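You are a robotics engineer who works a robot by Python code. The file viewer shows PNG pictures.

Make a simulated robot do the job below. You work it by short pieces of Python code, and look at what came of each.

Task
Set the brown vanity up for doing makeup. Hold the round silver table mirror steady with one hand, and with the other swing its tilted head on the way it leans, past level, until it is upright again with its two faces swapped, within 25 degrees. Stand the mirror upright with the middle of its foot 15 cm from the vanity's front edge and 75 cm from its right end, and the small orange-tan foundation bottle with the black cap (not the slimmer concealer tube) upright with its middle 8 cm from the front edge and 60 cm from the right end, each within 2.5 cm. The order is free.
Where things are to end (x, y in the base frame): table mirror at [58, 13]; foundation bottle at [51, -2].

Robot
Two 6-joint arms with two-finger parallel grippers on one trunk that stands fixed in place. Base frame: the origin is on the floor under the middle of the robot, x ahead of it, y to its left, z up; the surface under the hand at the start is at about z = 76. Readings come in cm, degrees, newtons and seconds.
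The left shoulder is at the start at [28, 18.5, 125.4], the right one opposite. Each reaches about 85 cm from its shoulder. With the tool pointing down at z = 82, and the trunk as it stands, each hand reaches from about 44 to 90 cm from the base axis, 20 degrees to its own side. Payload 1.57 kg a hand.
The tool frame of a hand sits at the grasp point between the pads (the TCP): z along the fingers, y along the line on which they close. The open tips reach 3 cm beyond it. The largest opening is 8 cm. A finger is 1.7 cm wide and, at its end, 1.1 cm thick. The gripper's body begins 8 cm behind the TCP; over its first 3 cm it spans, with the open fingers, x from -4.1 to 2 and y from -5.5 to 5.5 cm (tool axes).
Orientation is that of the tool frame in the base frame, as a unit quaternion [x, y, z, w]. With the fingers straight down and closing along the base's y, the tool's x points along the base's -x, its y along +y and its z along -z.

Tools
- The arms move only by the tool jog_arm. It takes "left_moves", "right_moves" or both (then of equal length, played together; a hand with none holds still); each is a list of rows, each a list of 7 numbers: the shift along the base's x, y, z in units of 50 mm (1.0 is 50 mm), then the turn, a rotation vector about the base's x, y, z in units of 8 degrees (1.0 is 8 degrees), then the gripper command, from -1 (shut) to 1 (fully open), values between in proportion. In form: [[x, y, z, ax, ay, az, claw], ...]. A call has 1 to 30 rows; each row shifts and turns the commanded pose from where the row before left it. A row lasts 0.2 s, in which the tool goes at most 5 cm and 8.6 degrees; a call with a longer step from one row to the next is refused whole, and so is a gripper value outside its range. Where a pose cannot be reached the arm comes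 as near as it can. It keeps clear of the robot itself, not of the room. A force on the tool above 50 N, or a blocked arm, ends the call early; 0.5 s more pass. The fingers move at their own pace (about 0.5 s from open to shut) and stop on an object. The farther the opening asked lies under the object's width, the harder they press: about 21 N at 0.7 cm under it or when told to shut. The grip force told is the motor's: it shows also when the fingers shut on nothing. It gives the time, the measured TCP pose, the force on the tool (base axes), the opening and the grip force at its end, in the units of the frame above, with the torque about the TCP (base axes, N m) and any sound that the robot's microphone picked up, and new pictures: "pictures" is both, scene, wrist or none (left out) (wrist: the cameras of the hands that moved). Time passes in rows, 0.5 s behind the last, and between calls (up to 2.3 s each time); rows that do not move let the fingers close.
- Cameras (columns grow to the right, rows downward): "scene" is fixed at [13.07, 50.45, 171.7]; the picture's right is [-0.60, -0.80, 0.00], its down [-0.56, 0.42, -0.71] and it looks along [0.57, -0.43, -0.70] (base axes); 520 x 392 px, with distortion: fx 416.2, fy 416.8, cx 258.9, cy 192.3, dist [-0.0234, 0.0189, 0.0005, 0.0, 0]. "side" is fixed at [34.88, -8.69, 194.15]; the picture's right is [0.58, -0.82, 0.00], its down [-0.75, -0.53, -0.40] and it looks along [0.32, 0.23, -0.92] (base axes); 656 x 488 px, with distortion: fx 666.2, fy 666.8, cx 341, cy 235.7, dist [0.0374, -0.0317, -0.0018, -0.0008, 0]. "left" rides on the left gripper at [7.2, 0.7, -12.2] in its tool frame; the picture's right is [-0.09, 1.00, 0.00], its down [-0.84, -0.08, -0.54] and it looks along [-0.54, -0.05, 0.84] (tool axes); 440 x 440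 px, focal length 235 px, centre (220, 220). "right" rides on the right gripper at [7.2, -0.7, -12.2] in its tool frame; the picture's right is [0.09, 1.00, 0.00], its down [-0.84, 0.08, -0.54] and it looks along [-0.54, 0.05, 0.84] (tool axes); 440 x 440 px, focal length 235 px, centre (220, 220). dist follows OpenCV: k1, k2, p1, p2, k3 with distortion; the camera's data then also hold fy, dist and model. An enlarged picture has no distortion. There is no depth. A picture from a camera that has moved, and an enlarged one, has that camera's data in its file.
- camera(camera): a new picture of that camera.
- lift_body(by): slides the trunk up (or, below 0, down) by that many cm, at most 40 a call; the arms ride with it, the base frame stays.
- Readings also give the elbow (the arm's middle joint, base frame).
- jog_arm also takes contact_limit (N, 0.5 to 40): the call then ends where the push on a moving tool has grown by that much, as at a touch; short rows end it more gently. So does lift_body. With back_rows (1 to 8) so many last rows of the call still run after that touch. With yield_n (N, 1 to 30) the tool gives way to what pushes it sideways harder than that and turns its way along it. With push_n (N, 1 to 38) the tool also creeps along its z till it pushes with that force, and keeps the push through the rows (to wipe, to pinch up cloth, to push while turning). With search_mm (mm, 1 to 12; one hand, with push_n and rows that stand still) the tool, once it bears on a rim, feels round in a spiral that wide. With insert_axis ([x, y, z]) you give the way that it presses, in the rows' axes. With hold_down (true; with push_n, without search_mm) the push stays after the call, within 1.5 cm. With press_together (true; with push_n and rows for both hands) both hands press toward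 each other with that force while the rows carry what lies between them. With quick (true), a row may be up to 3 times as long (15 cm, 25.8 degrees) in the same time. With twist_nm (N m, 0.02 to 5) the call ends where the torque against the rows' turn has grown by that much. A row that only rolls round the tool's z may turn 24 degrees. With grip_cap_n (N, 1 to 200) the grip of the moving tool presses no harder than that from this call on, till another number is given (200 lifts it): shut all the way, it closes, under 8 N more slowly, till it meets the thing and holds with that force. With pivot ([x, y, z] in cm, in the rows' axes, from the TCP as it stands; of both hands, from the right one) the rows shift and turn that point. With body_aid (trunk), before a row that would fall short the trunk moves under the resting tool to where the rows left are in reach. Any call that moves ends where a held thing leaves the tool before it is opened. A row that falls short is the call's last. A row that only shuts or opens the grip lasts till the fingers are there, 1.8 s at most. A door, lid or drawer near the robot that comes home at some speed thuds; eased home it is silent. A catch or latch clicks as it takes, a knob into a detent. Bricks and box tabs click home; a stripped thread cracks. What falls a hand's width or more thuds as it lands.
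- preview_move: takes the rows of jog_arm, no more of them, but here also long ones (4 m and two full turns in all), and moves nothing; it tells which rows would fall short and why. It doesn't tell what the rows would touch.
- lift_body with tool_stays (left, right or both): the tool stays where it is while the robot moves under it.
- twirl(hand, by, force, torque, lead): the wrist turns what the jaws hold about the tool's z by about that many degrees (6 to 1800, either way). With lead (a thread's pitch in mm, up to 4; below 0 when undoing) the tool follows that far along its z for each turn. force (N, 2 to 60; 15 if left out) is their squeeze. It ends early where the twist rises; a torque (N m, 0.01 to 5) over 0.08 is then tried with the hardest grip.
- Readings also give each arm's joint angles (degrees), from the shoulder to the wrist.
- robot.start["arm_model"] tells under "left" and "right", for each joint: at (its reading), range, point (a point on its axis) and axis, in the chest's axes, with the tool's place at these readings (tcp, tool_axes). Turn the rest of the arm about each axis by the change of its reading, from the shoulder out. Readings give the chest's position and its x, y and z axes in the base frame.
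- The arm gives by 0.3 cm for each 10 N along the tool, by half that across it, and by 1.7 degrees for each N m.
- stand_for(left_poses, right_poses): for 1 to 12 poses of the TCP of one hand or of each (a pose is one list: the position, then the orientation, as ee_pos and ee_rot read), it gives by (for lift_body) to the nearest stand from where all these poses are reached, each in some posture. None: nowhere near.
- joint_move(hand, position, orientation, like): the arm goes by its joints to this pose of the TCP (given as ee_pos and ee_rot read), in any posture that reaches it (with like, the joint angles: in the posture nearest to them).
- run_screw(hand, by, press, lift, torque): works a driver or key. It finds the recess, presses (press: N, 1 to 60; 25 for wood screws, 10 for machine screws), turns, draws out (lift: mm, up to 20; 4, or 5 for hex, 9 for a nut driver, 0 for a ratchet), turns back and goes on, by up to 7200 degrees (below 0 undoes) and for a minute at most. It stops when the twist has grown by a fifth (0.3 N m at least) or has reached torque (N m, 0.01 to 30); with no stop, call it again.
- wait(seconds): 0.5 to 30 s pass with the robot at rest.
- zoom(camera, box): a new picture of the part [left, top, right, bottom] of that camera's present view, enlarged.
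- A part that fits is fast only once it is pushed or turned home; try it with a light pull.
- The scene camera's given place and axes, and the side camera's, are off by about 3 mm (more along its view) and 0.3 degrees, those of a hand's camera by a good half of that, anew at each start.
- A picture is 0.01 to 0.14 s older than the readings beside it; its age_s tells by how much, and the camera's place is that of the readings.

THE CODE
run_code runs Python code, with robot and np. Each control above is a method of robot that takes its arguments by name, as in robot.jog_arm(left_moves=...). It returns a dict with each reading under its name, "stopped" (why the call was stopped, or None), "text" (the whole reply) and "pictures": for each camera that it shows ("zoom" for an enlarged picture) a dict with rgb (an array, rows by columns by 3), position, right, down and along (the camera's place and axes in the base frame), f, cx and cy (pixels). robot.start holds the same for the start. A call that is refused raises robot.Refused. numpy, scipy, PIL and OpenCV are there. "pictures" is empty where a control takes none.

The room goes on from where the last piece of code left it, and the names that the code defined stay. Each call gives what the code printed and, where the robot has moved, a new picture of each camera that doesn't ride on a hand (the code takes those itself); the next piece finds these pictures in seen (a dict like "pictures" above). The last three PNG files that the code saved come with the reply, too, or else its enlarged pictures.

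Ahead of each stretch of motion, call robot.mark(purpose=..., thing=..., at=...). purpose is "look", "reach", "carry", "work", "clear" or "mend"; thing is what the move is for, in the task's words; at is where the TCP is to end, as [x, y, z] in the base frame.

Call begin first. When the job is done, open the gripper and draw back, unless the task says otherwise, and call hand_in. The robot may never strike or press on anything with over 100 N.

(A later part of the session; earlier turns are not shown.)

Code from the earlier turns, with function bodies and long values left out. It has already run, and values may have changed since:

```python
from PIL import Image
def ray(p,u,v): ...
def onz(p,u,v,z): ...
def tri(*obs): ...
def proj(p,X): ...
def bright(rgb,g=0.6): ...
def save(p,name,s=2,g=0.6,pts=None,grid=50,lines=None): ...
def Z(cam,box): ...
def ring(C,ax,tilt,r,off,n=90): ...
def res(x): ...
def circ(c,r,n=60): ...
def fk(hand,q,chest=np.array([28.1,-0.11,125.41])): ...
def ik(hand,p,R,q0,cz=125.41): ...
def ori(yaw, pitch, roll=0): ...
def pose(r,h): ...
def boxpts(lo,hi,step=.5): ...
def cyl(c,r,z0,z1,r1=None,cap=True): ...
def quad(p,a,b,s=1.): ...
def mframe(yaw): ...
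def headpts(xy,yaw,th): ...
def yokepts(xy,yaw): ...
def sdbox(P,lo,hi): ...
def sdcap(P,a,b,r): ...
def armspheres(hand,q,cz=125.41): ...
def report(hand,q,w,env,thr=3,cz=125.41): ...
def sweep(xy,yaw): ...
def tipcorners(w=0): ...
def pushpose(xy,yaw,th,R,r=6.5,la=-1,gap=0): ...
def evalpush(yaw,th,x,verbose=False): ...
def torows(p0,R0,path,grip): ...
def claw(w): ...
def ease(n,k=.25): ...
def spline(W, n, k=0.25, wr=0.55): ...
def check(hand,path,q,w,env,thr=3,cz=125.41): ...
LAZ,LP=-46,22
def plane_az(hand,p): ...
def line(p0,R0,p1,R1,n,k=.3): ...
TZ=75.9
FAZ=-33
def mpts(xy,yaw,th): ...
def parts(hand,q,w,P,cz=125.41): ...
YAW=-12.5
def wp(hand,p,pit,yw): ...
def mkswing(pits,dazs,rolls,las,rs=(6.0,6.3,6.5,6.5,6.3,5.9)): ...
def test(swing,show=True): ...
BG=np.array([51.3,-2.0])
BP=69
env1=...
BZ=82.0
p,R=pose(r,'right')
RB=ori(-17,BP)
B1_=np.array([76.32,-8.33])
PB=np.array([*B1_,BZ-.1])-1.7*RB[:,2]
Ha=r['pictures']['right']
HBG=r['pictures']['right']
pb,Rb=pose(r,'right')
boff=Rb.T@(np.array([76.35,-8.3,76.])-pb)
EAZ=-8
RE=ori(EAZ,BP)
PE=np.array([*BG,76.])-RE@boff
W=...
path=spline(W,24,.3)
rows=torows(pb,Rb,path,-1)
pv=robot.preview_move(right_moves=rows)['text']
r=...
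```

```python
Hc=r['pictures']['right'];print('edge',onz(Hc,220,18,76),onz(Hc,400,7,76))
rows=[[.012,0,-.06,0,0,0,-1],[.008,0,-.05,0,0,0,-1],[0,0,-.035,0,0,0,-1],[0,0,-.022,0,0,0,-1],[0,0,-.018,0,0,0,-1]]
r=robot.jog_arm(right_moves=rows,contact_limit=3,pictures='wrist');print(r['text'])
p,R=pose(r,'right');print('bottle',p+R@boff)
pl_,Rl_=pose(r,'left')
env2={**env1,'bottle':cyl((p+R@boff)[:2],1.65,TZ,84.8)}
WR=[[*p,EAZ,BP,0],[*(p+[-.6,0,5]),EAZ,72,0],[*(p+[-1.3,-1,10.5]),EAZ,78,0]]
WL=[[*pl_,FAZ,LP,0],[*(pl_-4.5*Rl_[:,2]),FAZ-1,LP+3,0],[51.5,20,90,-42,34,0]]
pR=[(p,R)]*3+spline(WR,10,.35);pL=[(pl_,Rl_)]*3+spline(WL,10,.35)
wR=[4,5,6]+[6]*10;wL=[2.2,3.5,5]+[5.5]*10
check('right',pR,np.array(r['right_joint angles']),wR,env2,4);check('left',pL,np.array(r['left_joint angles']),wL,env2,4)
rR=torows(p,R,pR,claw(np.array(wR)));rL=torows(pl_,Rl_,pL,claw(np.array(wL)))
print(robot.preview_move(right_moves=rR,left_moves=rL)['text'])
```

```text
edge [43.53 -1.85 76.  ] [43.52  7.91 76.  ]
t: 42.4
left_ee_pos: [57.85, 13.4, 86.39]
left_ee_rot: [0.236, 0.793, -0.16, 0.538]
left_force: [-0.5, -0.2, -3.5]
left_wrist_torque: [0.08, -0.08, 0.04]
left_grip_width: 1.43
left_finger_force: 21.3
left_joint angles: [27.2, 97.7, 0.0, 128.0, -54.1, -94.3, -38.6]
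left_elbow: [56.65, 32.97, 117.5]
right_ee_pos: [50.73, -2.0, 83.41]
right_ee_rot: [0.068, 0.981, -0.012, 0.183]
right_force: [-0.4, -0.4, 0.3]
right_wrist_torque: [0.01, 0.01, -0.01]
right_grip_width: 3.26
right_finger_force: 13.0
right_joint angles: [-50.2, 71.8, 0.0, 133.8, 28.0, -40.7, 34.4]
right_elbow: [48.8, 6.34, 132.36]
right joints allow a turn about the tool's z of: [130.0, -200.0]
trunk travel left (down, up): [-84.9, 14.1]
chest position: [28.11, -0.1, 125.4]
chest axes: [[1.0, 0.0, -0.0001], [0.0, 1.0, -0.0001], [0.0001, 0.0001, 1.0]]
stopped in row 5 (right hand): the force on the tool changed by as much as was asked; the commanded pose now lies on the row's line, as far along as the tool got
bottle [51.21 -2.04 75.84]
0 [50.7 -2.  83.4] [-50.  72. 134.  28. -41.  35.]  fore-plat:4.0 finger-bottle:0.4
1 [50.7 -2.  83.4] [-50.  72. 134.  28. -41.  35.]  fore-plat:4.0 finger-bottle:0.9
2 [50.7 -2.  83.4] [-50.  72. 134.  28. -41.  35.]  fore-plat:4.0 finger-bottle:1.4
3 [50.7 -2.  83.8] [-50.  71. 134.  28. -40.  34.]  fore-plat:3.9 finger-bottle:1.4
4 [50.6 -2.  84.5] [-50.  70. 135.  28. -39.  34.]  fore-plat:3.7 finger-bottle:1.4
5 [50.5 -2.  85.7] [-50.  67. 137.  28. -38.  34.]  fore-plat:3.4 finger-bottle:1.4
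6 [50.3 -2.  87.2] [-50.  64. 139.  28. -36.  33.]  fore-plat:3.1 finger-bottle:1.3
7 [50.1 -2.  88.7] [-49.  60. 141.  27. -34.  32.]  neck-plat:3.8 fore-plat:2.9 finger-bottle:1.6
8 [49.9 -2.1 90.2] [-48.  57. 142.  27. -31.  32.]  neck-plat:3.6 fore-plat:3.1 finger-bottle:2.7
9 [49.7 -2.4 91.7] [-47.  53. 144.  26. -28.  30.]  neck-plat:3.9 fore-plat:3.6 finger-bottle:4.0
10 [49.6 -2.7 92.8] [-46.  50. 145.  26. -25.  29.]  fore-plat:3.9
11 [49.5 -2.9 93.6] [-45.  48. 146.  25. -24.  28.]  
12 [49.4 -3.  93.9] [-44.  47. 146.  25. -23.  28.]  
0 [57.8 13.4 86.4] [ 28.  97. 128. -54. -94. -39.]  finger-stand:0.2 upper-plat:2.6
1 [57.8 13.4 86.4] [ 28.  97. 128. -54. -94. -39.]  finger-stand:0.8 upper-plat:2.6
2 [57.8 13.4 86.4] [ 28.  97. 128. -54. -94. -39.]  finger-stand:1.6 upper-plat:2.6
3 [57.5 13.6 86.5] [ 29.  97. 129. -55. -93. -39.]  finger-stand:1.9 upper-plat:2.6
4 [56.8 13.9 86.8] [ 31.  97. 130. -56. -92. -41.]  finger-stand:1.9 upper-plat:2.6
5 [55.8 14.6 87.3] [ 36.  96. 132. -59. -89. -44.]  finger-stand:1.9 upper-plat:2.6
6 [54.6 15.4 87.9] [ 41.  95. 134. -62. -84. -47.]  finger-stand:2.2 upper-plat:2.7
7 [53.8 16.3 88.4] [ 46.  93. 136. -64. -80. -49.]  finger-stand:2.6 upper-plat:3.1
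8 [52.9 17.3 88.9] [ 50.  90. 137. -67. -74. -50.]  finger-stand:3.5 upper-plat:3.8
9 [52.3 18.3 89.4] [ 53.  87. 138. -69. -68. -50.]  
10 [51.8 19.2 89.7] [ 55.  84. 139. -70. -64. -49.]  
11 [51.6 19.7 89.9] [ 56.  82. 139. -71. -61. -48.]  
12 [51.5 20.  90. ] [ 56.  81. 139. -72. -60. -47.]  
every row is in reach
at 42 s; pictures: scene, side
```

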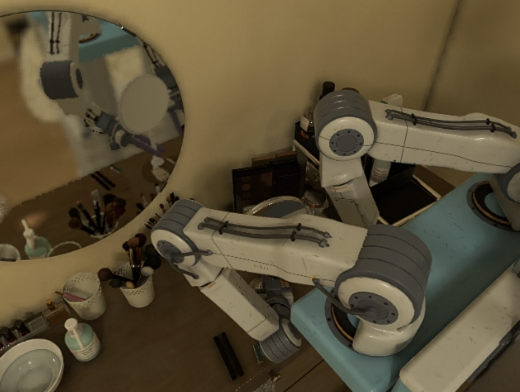

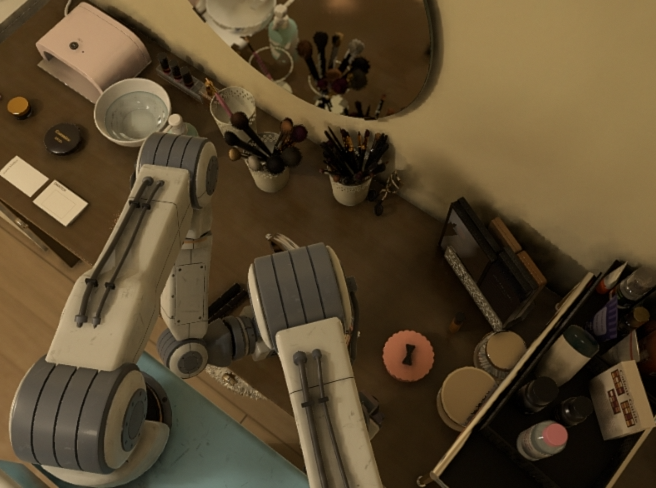

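```python
WR=[[*p,EAZ,BP,0],[*(p+[-.3,0,5]),EAZ+2,71,2],[50.8,-3.2,94,20,78,28],wp('right',[53,-6.5,103],86,-8),wp('right',[55.5,-11,116],90,-6)]
WL=[[*pl_,FAZ,LP,0],[*(pl_-4.5*Rl_[:,2]),FAZ-1,LP+3,0],[51.5,20.5,90,-40,36,0],[52,32,94.5,-42,55,0]]
pR=[(p,R)]*3+spline(WR,16,.35);pL=[(pl_,Rl_)]*3+spline(WL,16,.35)
wR=[4,5,6]+[6]*12+[6.5,7,7.5,8];wL=[2.2,3.5,5]+[5.5]*10+[6,6.5,7,7.5,8,8]
check('right',pR[2:],np.array(r['right_joint angles']),wR[2:],env2,4.5);check('left',pL[2:],np.array(r['left_joint angles']),wL[2:],env2,4.5)
rR=torows(p,R,pR,claw(np.array(wR)));rL=torows(pl_,Rl_,pL,claw(np.array(wL)))
print(robot.preview_move(right_moves=rR,left_moves=rL)['text'])
```

```text
0 [50.7 -2.  83.4] [-50.  72. 134.  28. -41.  35.]  fore-plat:4.0 finger-bottle:1.4
1 [50.7 -2.  83.9] [-50.  71. 134.  28. -40.  34.]  fore-plat:3.8 finger-bottle:1.4
2 [50.6 -2.  85. ] [-50.  69. 136.  28. -40.  34.]  fore-plat:3.5 finger-bottle:1.4
3 [50.5 -2.  86.7] [-50.  65. 138.  28. -38.  34.]  fore-plat:3.1 finger-bottle:1.4
4 [50.4 -2.  88.8] [-49.  60. 141.  27. -36.  33.]  neck-plat:3.9 fore-plat:2.9 finger-bottle:1.7
5 [50.6 -2.5 91.5] [-43.  54. 145.  16. -33.  36.]  fore-plat:4.2 finger-bottle:3.8
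6 [50.8 -3.3 94.4] [-36.  46. 147.   8. -24.  37.]  
7 [51.4 -4.3 97.3] [-33.  39. 147.   6. -14.  35.]  cam-plat:3.6
8 [ 52.2  -5.4 100. ] [-29.  32. 146.   6.  -4.  31.]  
9 [ 53.   -6.4 102.8] [-26.  26. 144.  -0.   6.  34.]  
10 [ 53.6  -7.4 105.7] [-24.  20. 143.   0.  14.  31.]  
11 [ 54.1  -8.4 108.5] [-21.  15. 140.   0.  23.  29.]  
12 [ 54.6  -9.3 111. ] [-19.  12. 138.   0.  30.  26.]  
13 [ 55. -10. 113.] [-18.   9. 136.   0.  35.  24.]  
14 [ 55.3 -10.5 114.5] [-17.   7. 135.   0.  38.  23.]  
15 [ 55.4 -10.8 115.5] [-16.   6. 134.   0.  41.  22.]  
16 [ 55.5 -11.  116. ] [-16.   5. 133.   0.  42.  22.]  
0 [57.8 13.4 86.4] [ 28.  97. 128. -54. -94. -39.]  finger-stand:1.6 upper-plat:2.6
1 [57.5 13.6 86.5] [ 29.  97. 129. -55. -93. -39.]  finger-stand:1.9 upper-plat:2.6
2 [56.9 13.9 86.8] [ 31.  97. 130. -56. -92. -41.]  finger-stand:1.9 upper-plat:2.6
3 [55.9 14.4 87.3] [ 35.  97. 132. -59. -89. -44.]  finger-stand:1.9 upper-plat:2.6
4 [54.8 15.2 87.8] [ 40.  95. 134. -62. -85. -47.]  finger-stand:2.1 upper-plat:2.7
5 [53.7 16.3 88.4] [ 46.  93. 136. -64. -79. -49.]  finger-stand:2.7 upper-plat:3.1
6 [52.6 17.7 89. ] [ 52.  89. 138. -67. -71. -50.]  finger-stand:4.0 upper-plat:4.1
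7 [51.7 19.3 89.5] [ 55.  84. 140. -68. -64. -50.]  
8 [51.5 20.9 90.2] [ 56.  79. 141. -68. -59. -48.]  
9 [51.5 22.7 90.9] [ 56.  74. 141. -69. -55. -45.]  
10 [51.5 24.5 91.6] [ 57.  69. 142. -70. -50. -41.]  
11 [51.6 26.4 92.3] [ 57.  64. 141. -72. -46. -36.]  
12 [51.7 28.2 93. ] [ 57.  60. 140. -75. -42. -32.]  
13 [51.8 29.7 93.6] [ 57.  57. 139. -78. -39. -27.]  
14 [51.9 30.9 94.1] [ 57.  55. 139. -80. -37. -23.]  
15 [52.  31.6 94.4] [ 57.  54. 138. -82. -35. -20.]  
16 [52.  32.  94.5] [ 57.  53. 138. -84. -35. -19.]  
every row is in reach
at 42 s; pictures: scene, side
```

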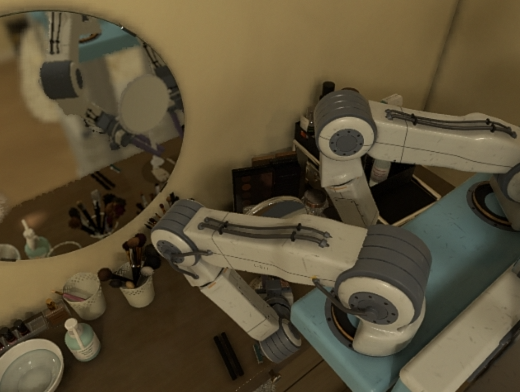

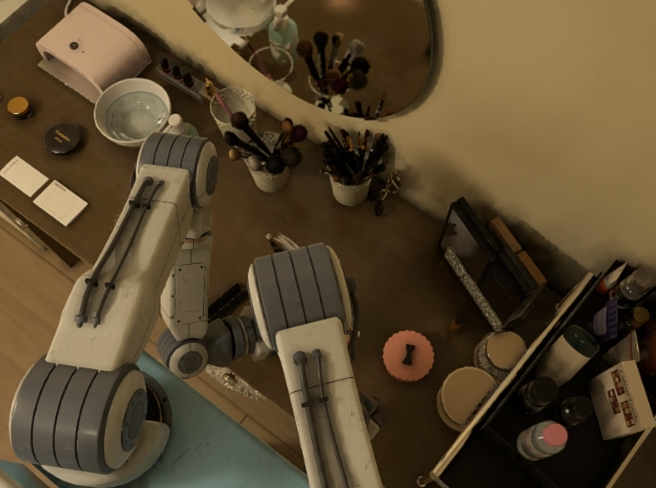

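```python
WR=[[*p,EAZ,BP,0],[*(p+[-.1,0,5]),EAZ+2,71.5,2],[51.7,-3.6,94,22,79,30],wp('right',[54,-6.8,103],86,-8),wp('right',[56,-12,116],90,-6)]
pR=[(p,R)]*3+spline(WR,16,.35)
check('right',pR[2:],np.array(r['right_joint angles']),wR[2:],env2,4.5)
rR=torows(p,R,pR,claw(np.array(wR)))
pv=robot.preview_move(right_moves=rR,left_moves=rL)['text'];print(pv)
if 'every row' in pv:
    robot.mark(purpose='clear',thing='foundation bottle and table mirror',at=pR[-1][0].tolist())
    r=robot.jog_arm(right_moves=rR,left_moves=rL,pictures='wrist');print(r['text'])
    Image.fromarray(bright(np.hstack([r['pictures']['left']['rgb'],r['pictures']['right']['rgb']]))).resize((1760,880)).save('h.png')
    K1=Z('scene',[200,150,380,340]);K2=Z('side',[230,190,540,440])
    PZ=102.8
    pts=np.vstack([mpts(np.array([58.3,13.15]),YAW,180),circ([58,13,76.3],6),circ([51,-2,84.8],1.65,20)])
    save(K1,'k1.png',pts=pts);save(K2,'k2.png',pts=pts)
```

```text
0 [50.7 -2.  83.4] [-50.  72. 134.  28. -41.  35.]  fore-plat:4.0 finger-bottle:1.4
1 [50.7 -2.  84. ] [-50.  71. 134.  28. -40.  34.]  fore-plat:3.9 finger-bottle:1.4
2 [50.7 -2.  85.1] [-50.  69. 136.  28. -39.  34.]  fore-plat:3.6 finger-bottle:1.4
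3 [50.6 -2.  86.7] [-49.  65. 138.  27. -38.  33.]  fore-plat:3.3 finger-bottle:1.4
4 [50.6 -2.  88.9] [-48.  60. 141.  26. -35.  33.]  neck-plat:4.1 fore-plat:3.3 finger-bottle:1.7
5 [51.1 -2.7 91.5] [-41.  54. 144.  14. -31.  36.]  finger-bottle:3.8
6 [51.8 -3.7 94.4] [-34.  46. 145.   6. -22.  36.]  body-yoke:4.4
7 [52.5 -4.7 97.2] [-30.  39. 145.   5. -12.  34.]  finger-yoke:4.2
8 [ 53.3  -5.7 100. ] [-27.  32. 144.   9.  -2.  26.]  
9 [ 54.   -6.8 102.9] [-25.  26. 143.  -0.   7.  33.]  
10 [ 54.5  -7.8 105.7] [-22.  21. 141.   0.  15.  30.]  
11 [ 55.   -8.9 108.6] [-20.  16. 139.   0.  23.  27.]  
12 [ 55.4  -9.9 111.1] [-18.  12. 137.   0.  30.  25.]  
13 [ 55.7 -10.8 113.1] [-16.   9. 135.   0.  35.  23.]  
14 [ 55.9 -11.4 114.5] [-15.   7. 134.   0.  39.  21.]  
15 [ 56.  -11.8 115.5] [-14.   6. 133.   0.  41.  20.]  
16 [ 56. -12. 116.] [-13.   5. 133.   0.  42.  19.]  
every row is in reach
t: 47.9
left_ee_pos: [51.82, 32.01, 94.48]
left_ee_rot: [0.341, 0.891, -0.107, 0.281]
left_force: [0.0, 0.5, 0.0]
left_wrist_torque: [0.0, 0.03, -0.02]
left_grip_width: 7.99
left_finger_force: 0.0
left_joint angles: [57.2, 53.4, 0.0, 137.7, -83.1, -34.8, -19.4]
left_elbow: [43.54, 42.27, 142.05]
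right_ee_pos: [55.97, -12.0, 116.13]
right_ee_rot: [0.053, 0.999, -0.002, 0.001]
right_force: [0.3, 0.2, 0.6]
right_wrist_torque: [0.0, -0.03, -0.01]
right_grip_width: 7.97
right_finger_force: 0.0
right_joint angles: [-13.1, 5.3, 0.0, 132.5, -0.2, 42.2, 19.4]
right_elbow: [34.25, -16.87, 157.96]
left joints allow a turn about the tool's z of: [150.0, -190.0]
right joints allow a turn about the tool's z of: [150.0, -190.0]
trunk travel left (down, up): [-84.9, 14.1]
chest position: [28.09, -0.11, 125.42]
chest axes: [[1.0, 0.0, 0.0], [0.0, 1.0, 0.0], [0.0, 0.0, 1.0]]
at 48 s; pictures: scene, side, h.png, k1.png, k2.png
```

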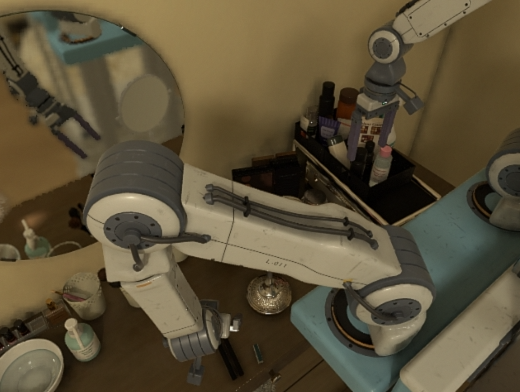

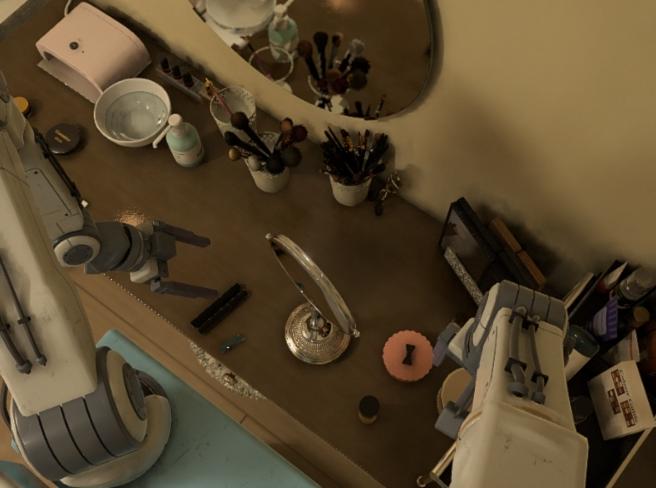

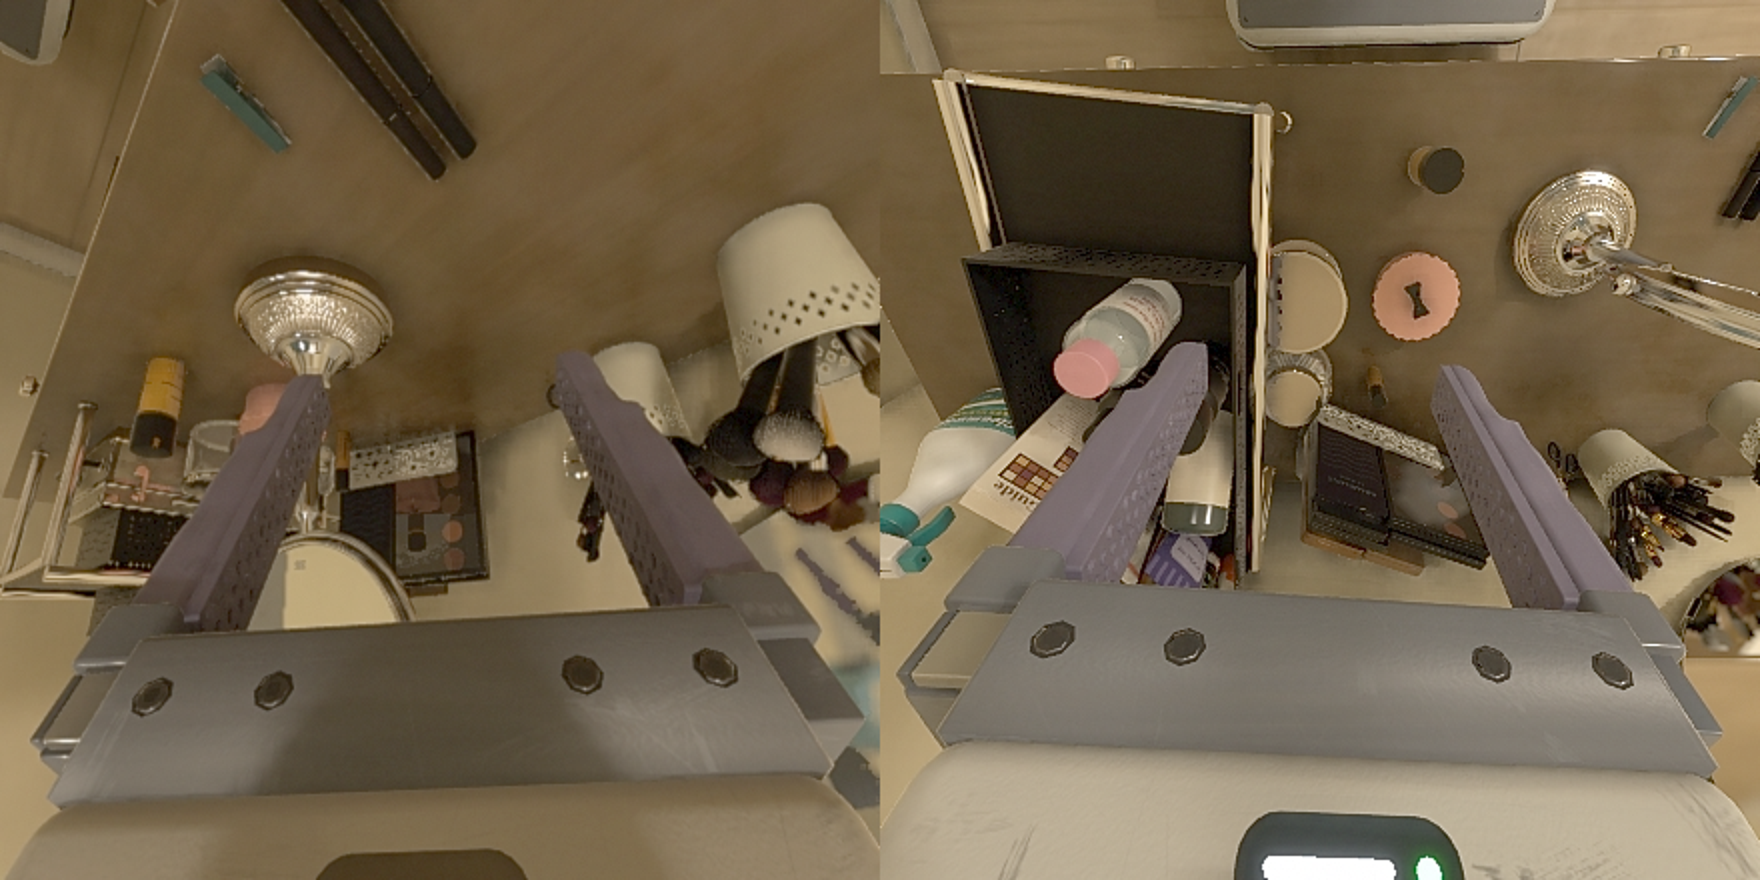

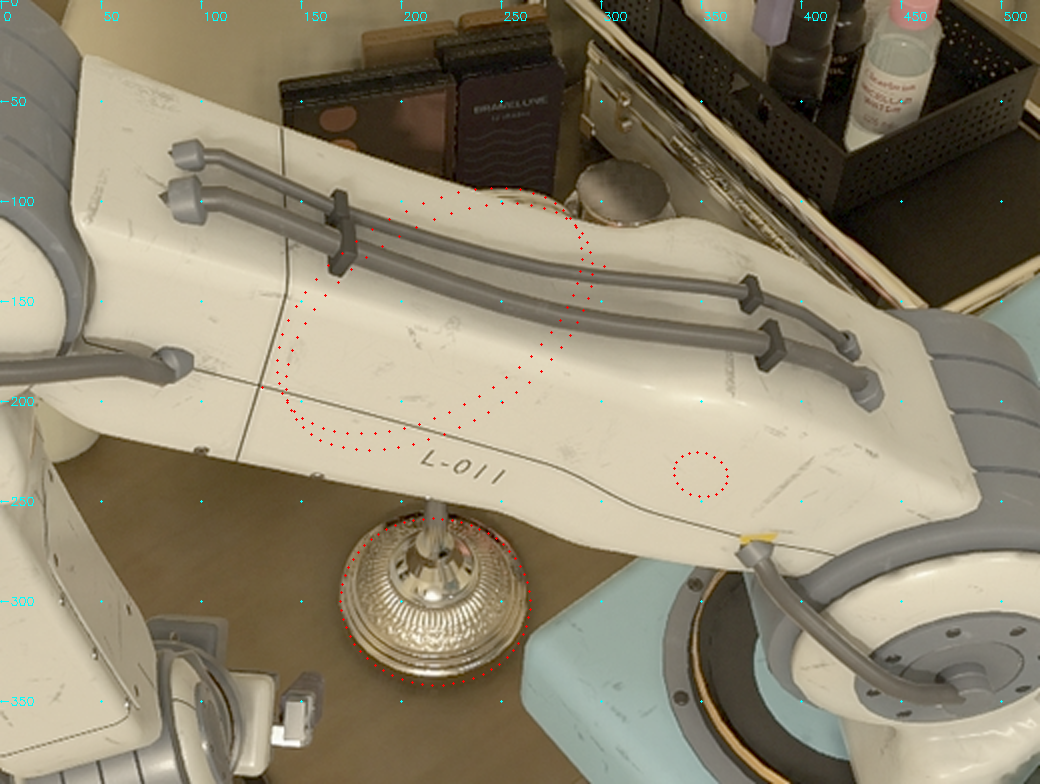

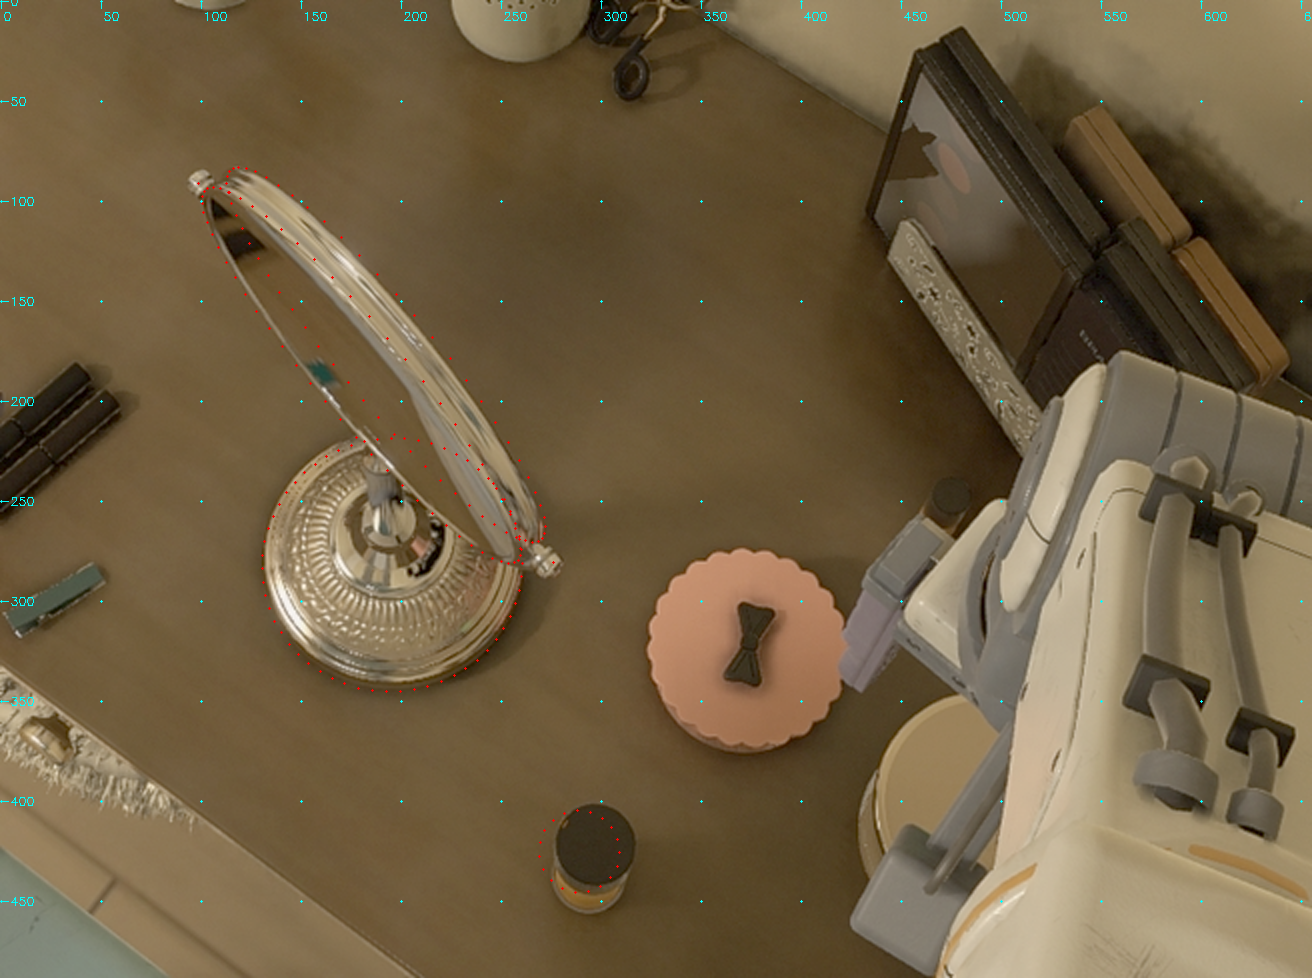

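```python
print('bottle',onz(K2,297.5,422,84.8),onz(r['pictures']['right'],281,85,84.8))
print('mirror foot',onz(K2,196,280,76.3),onz(K1,217,297,76.3))
```

```text
bottle [51.6 -2.4 84.8] [51.19 -2.1  84.8 ]
mirror foot [58.09 13.02 76.3 ] [58.23 12.86 76.3 ]
at 48 s; pictures: none, as the robot has not moved
```

Request:
hand_in()

```text
Handed in.
```

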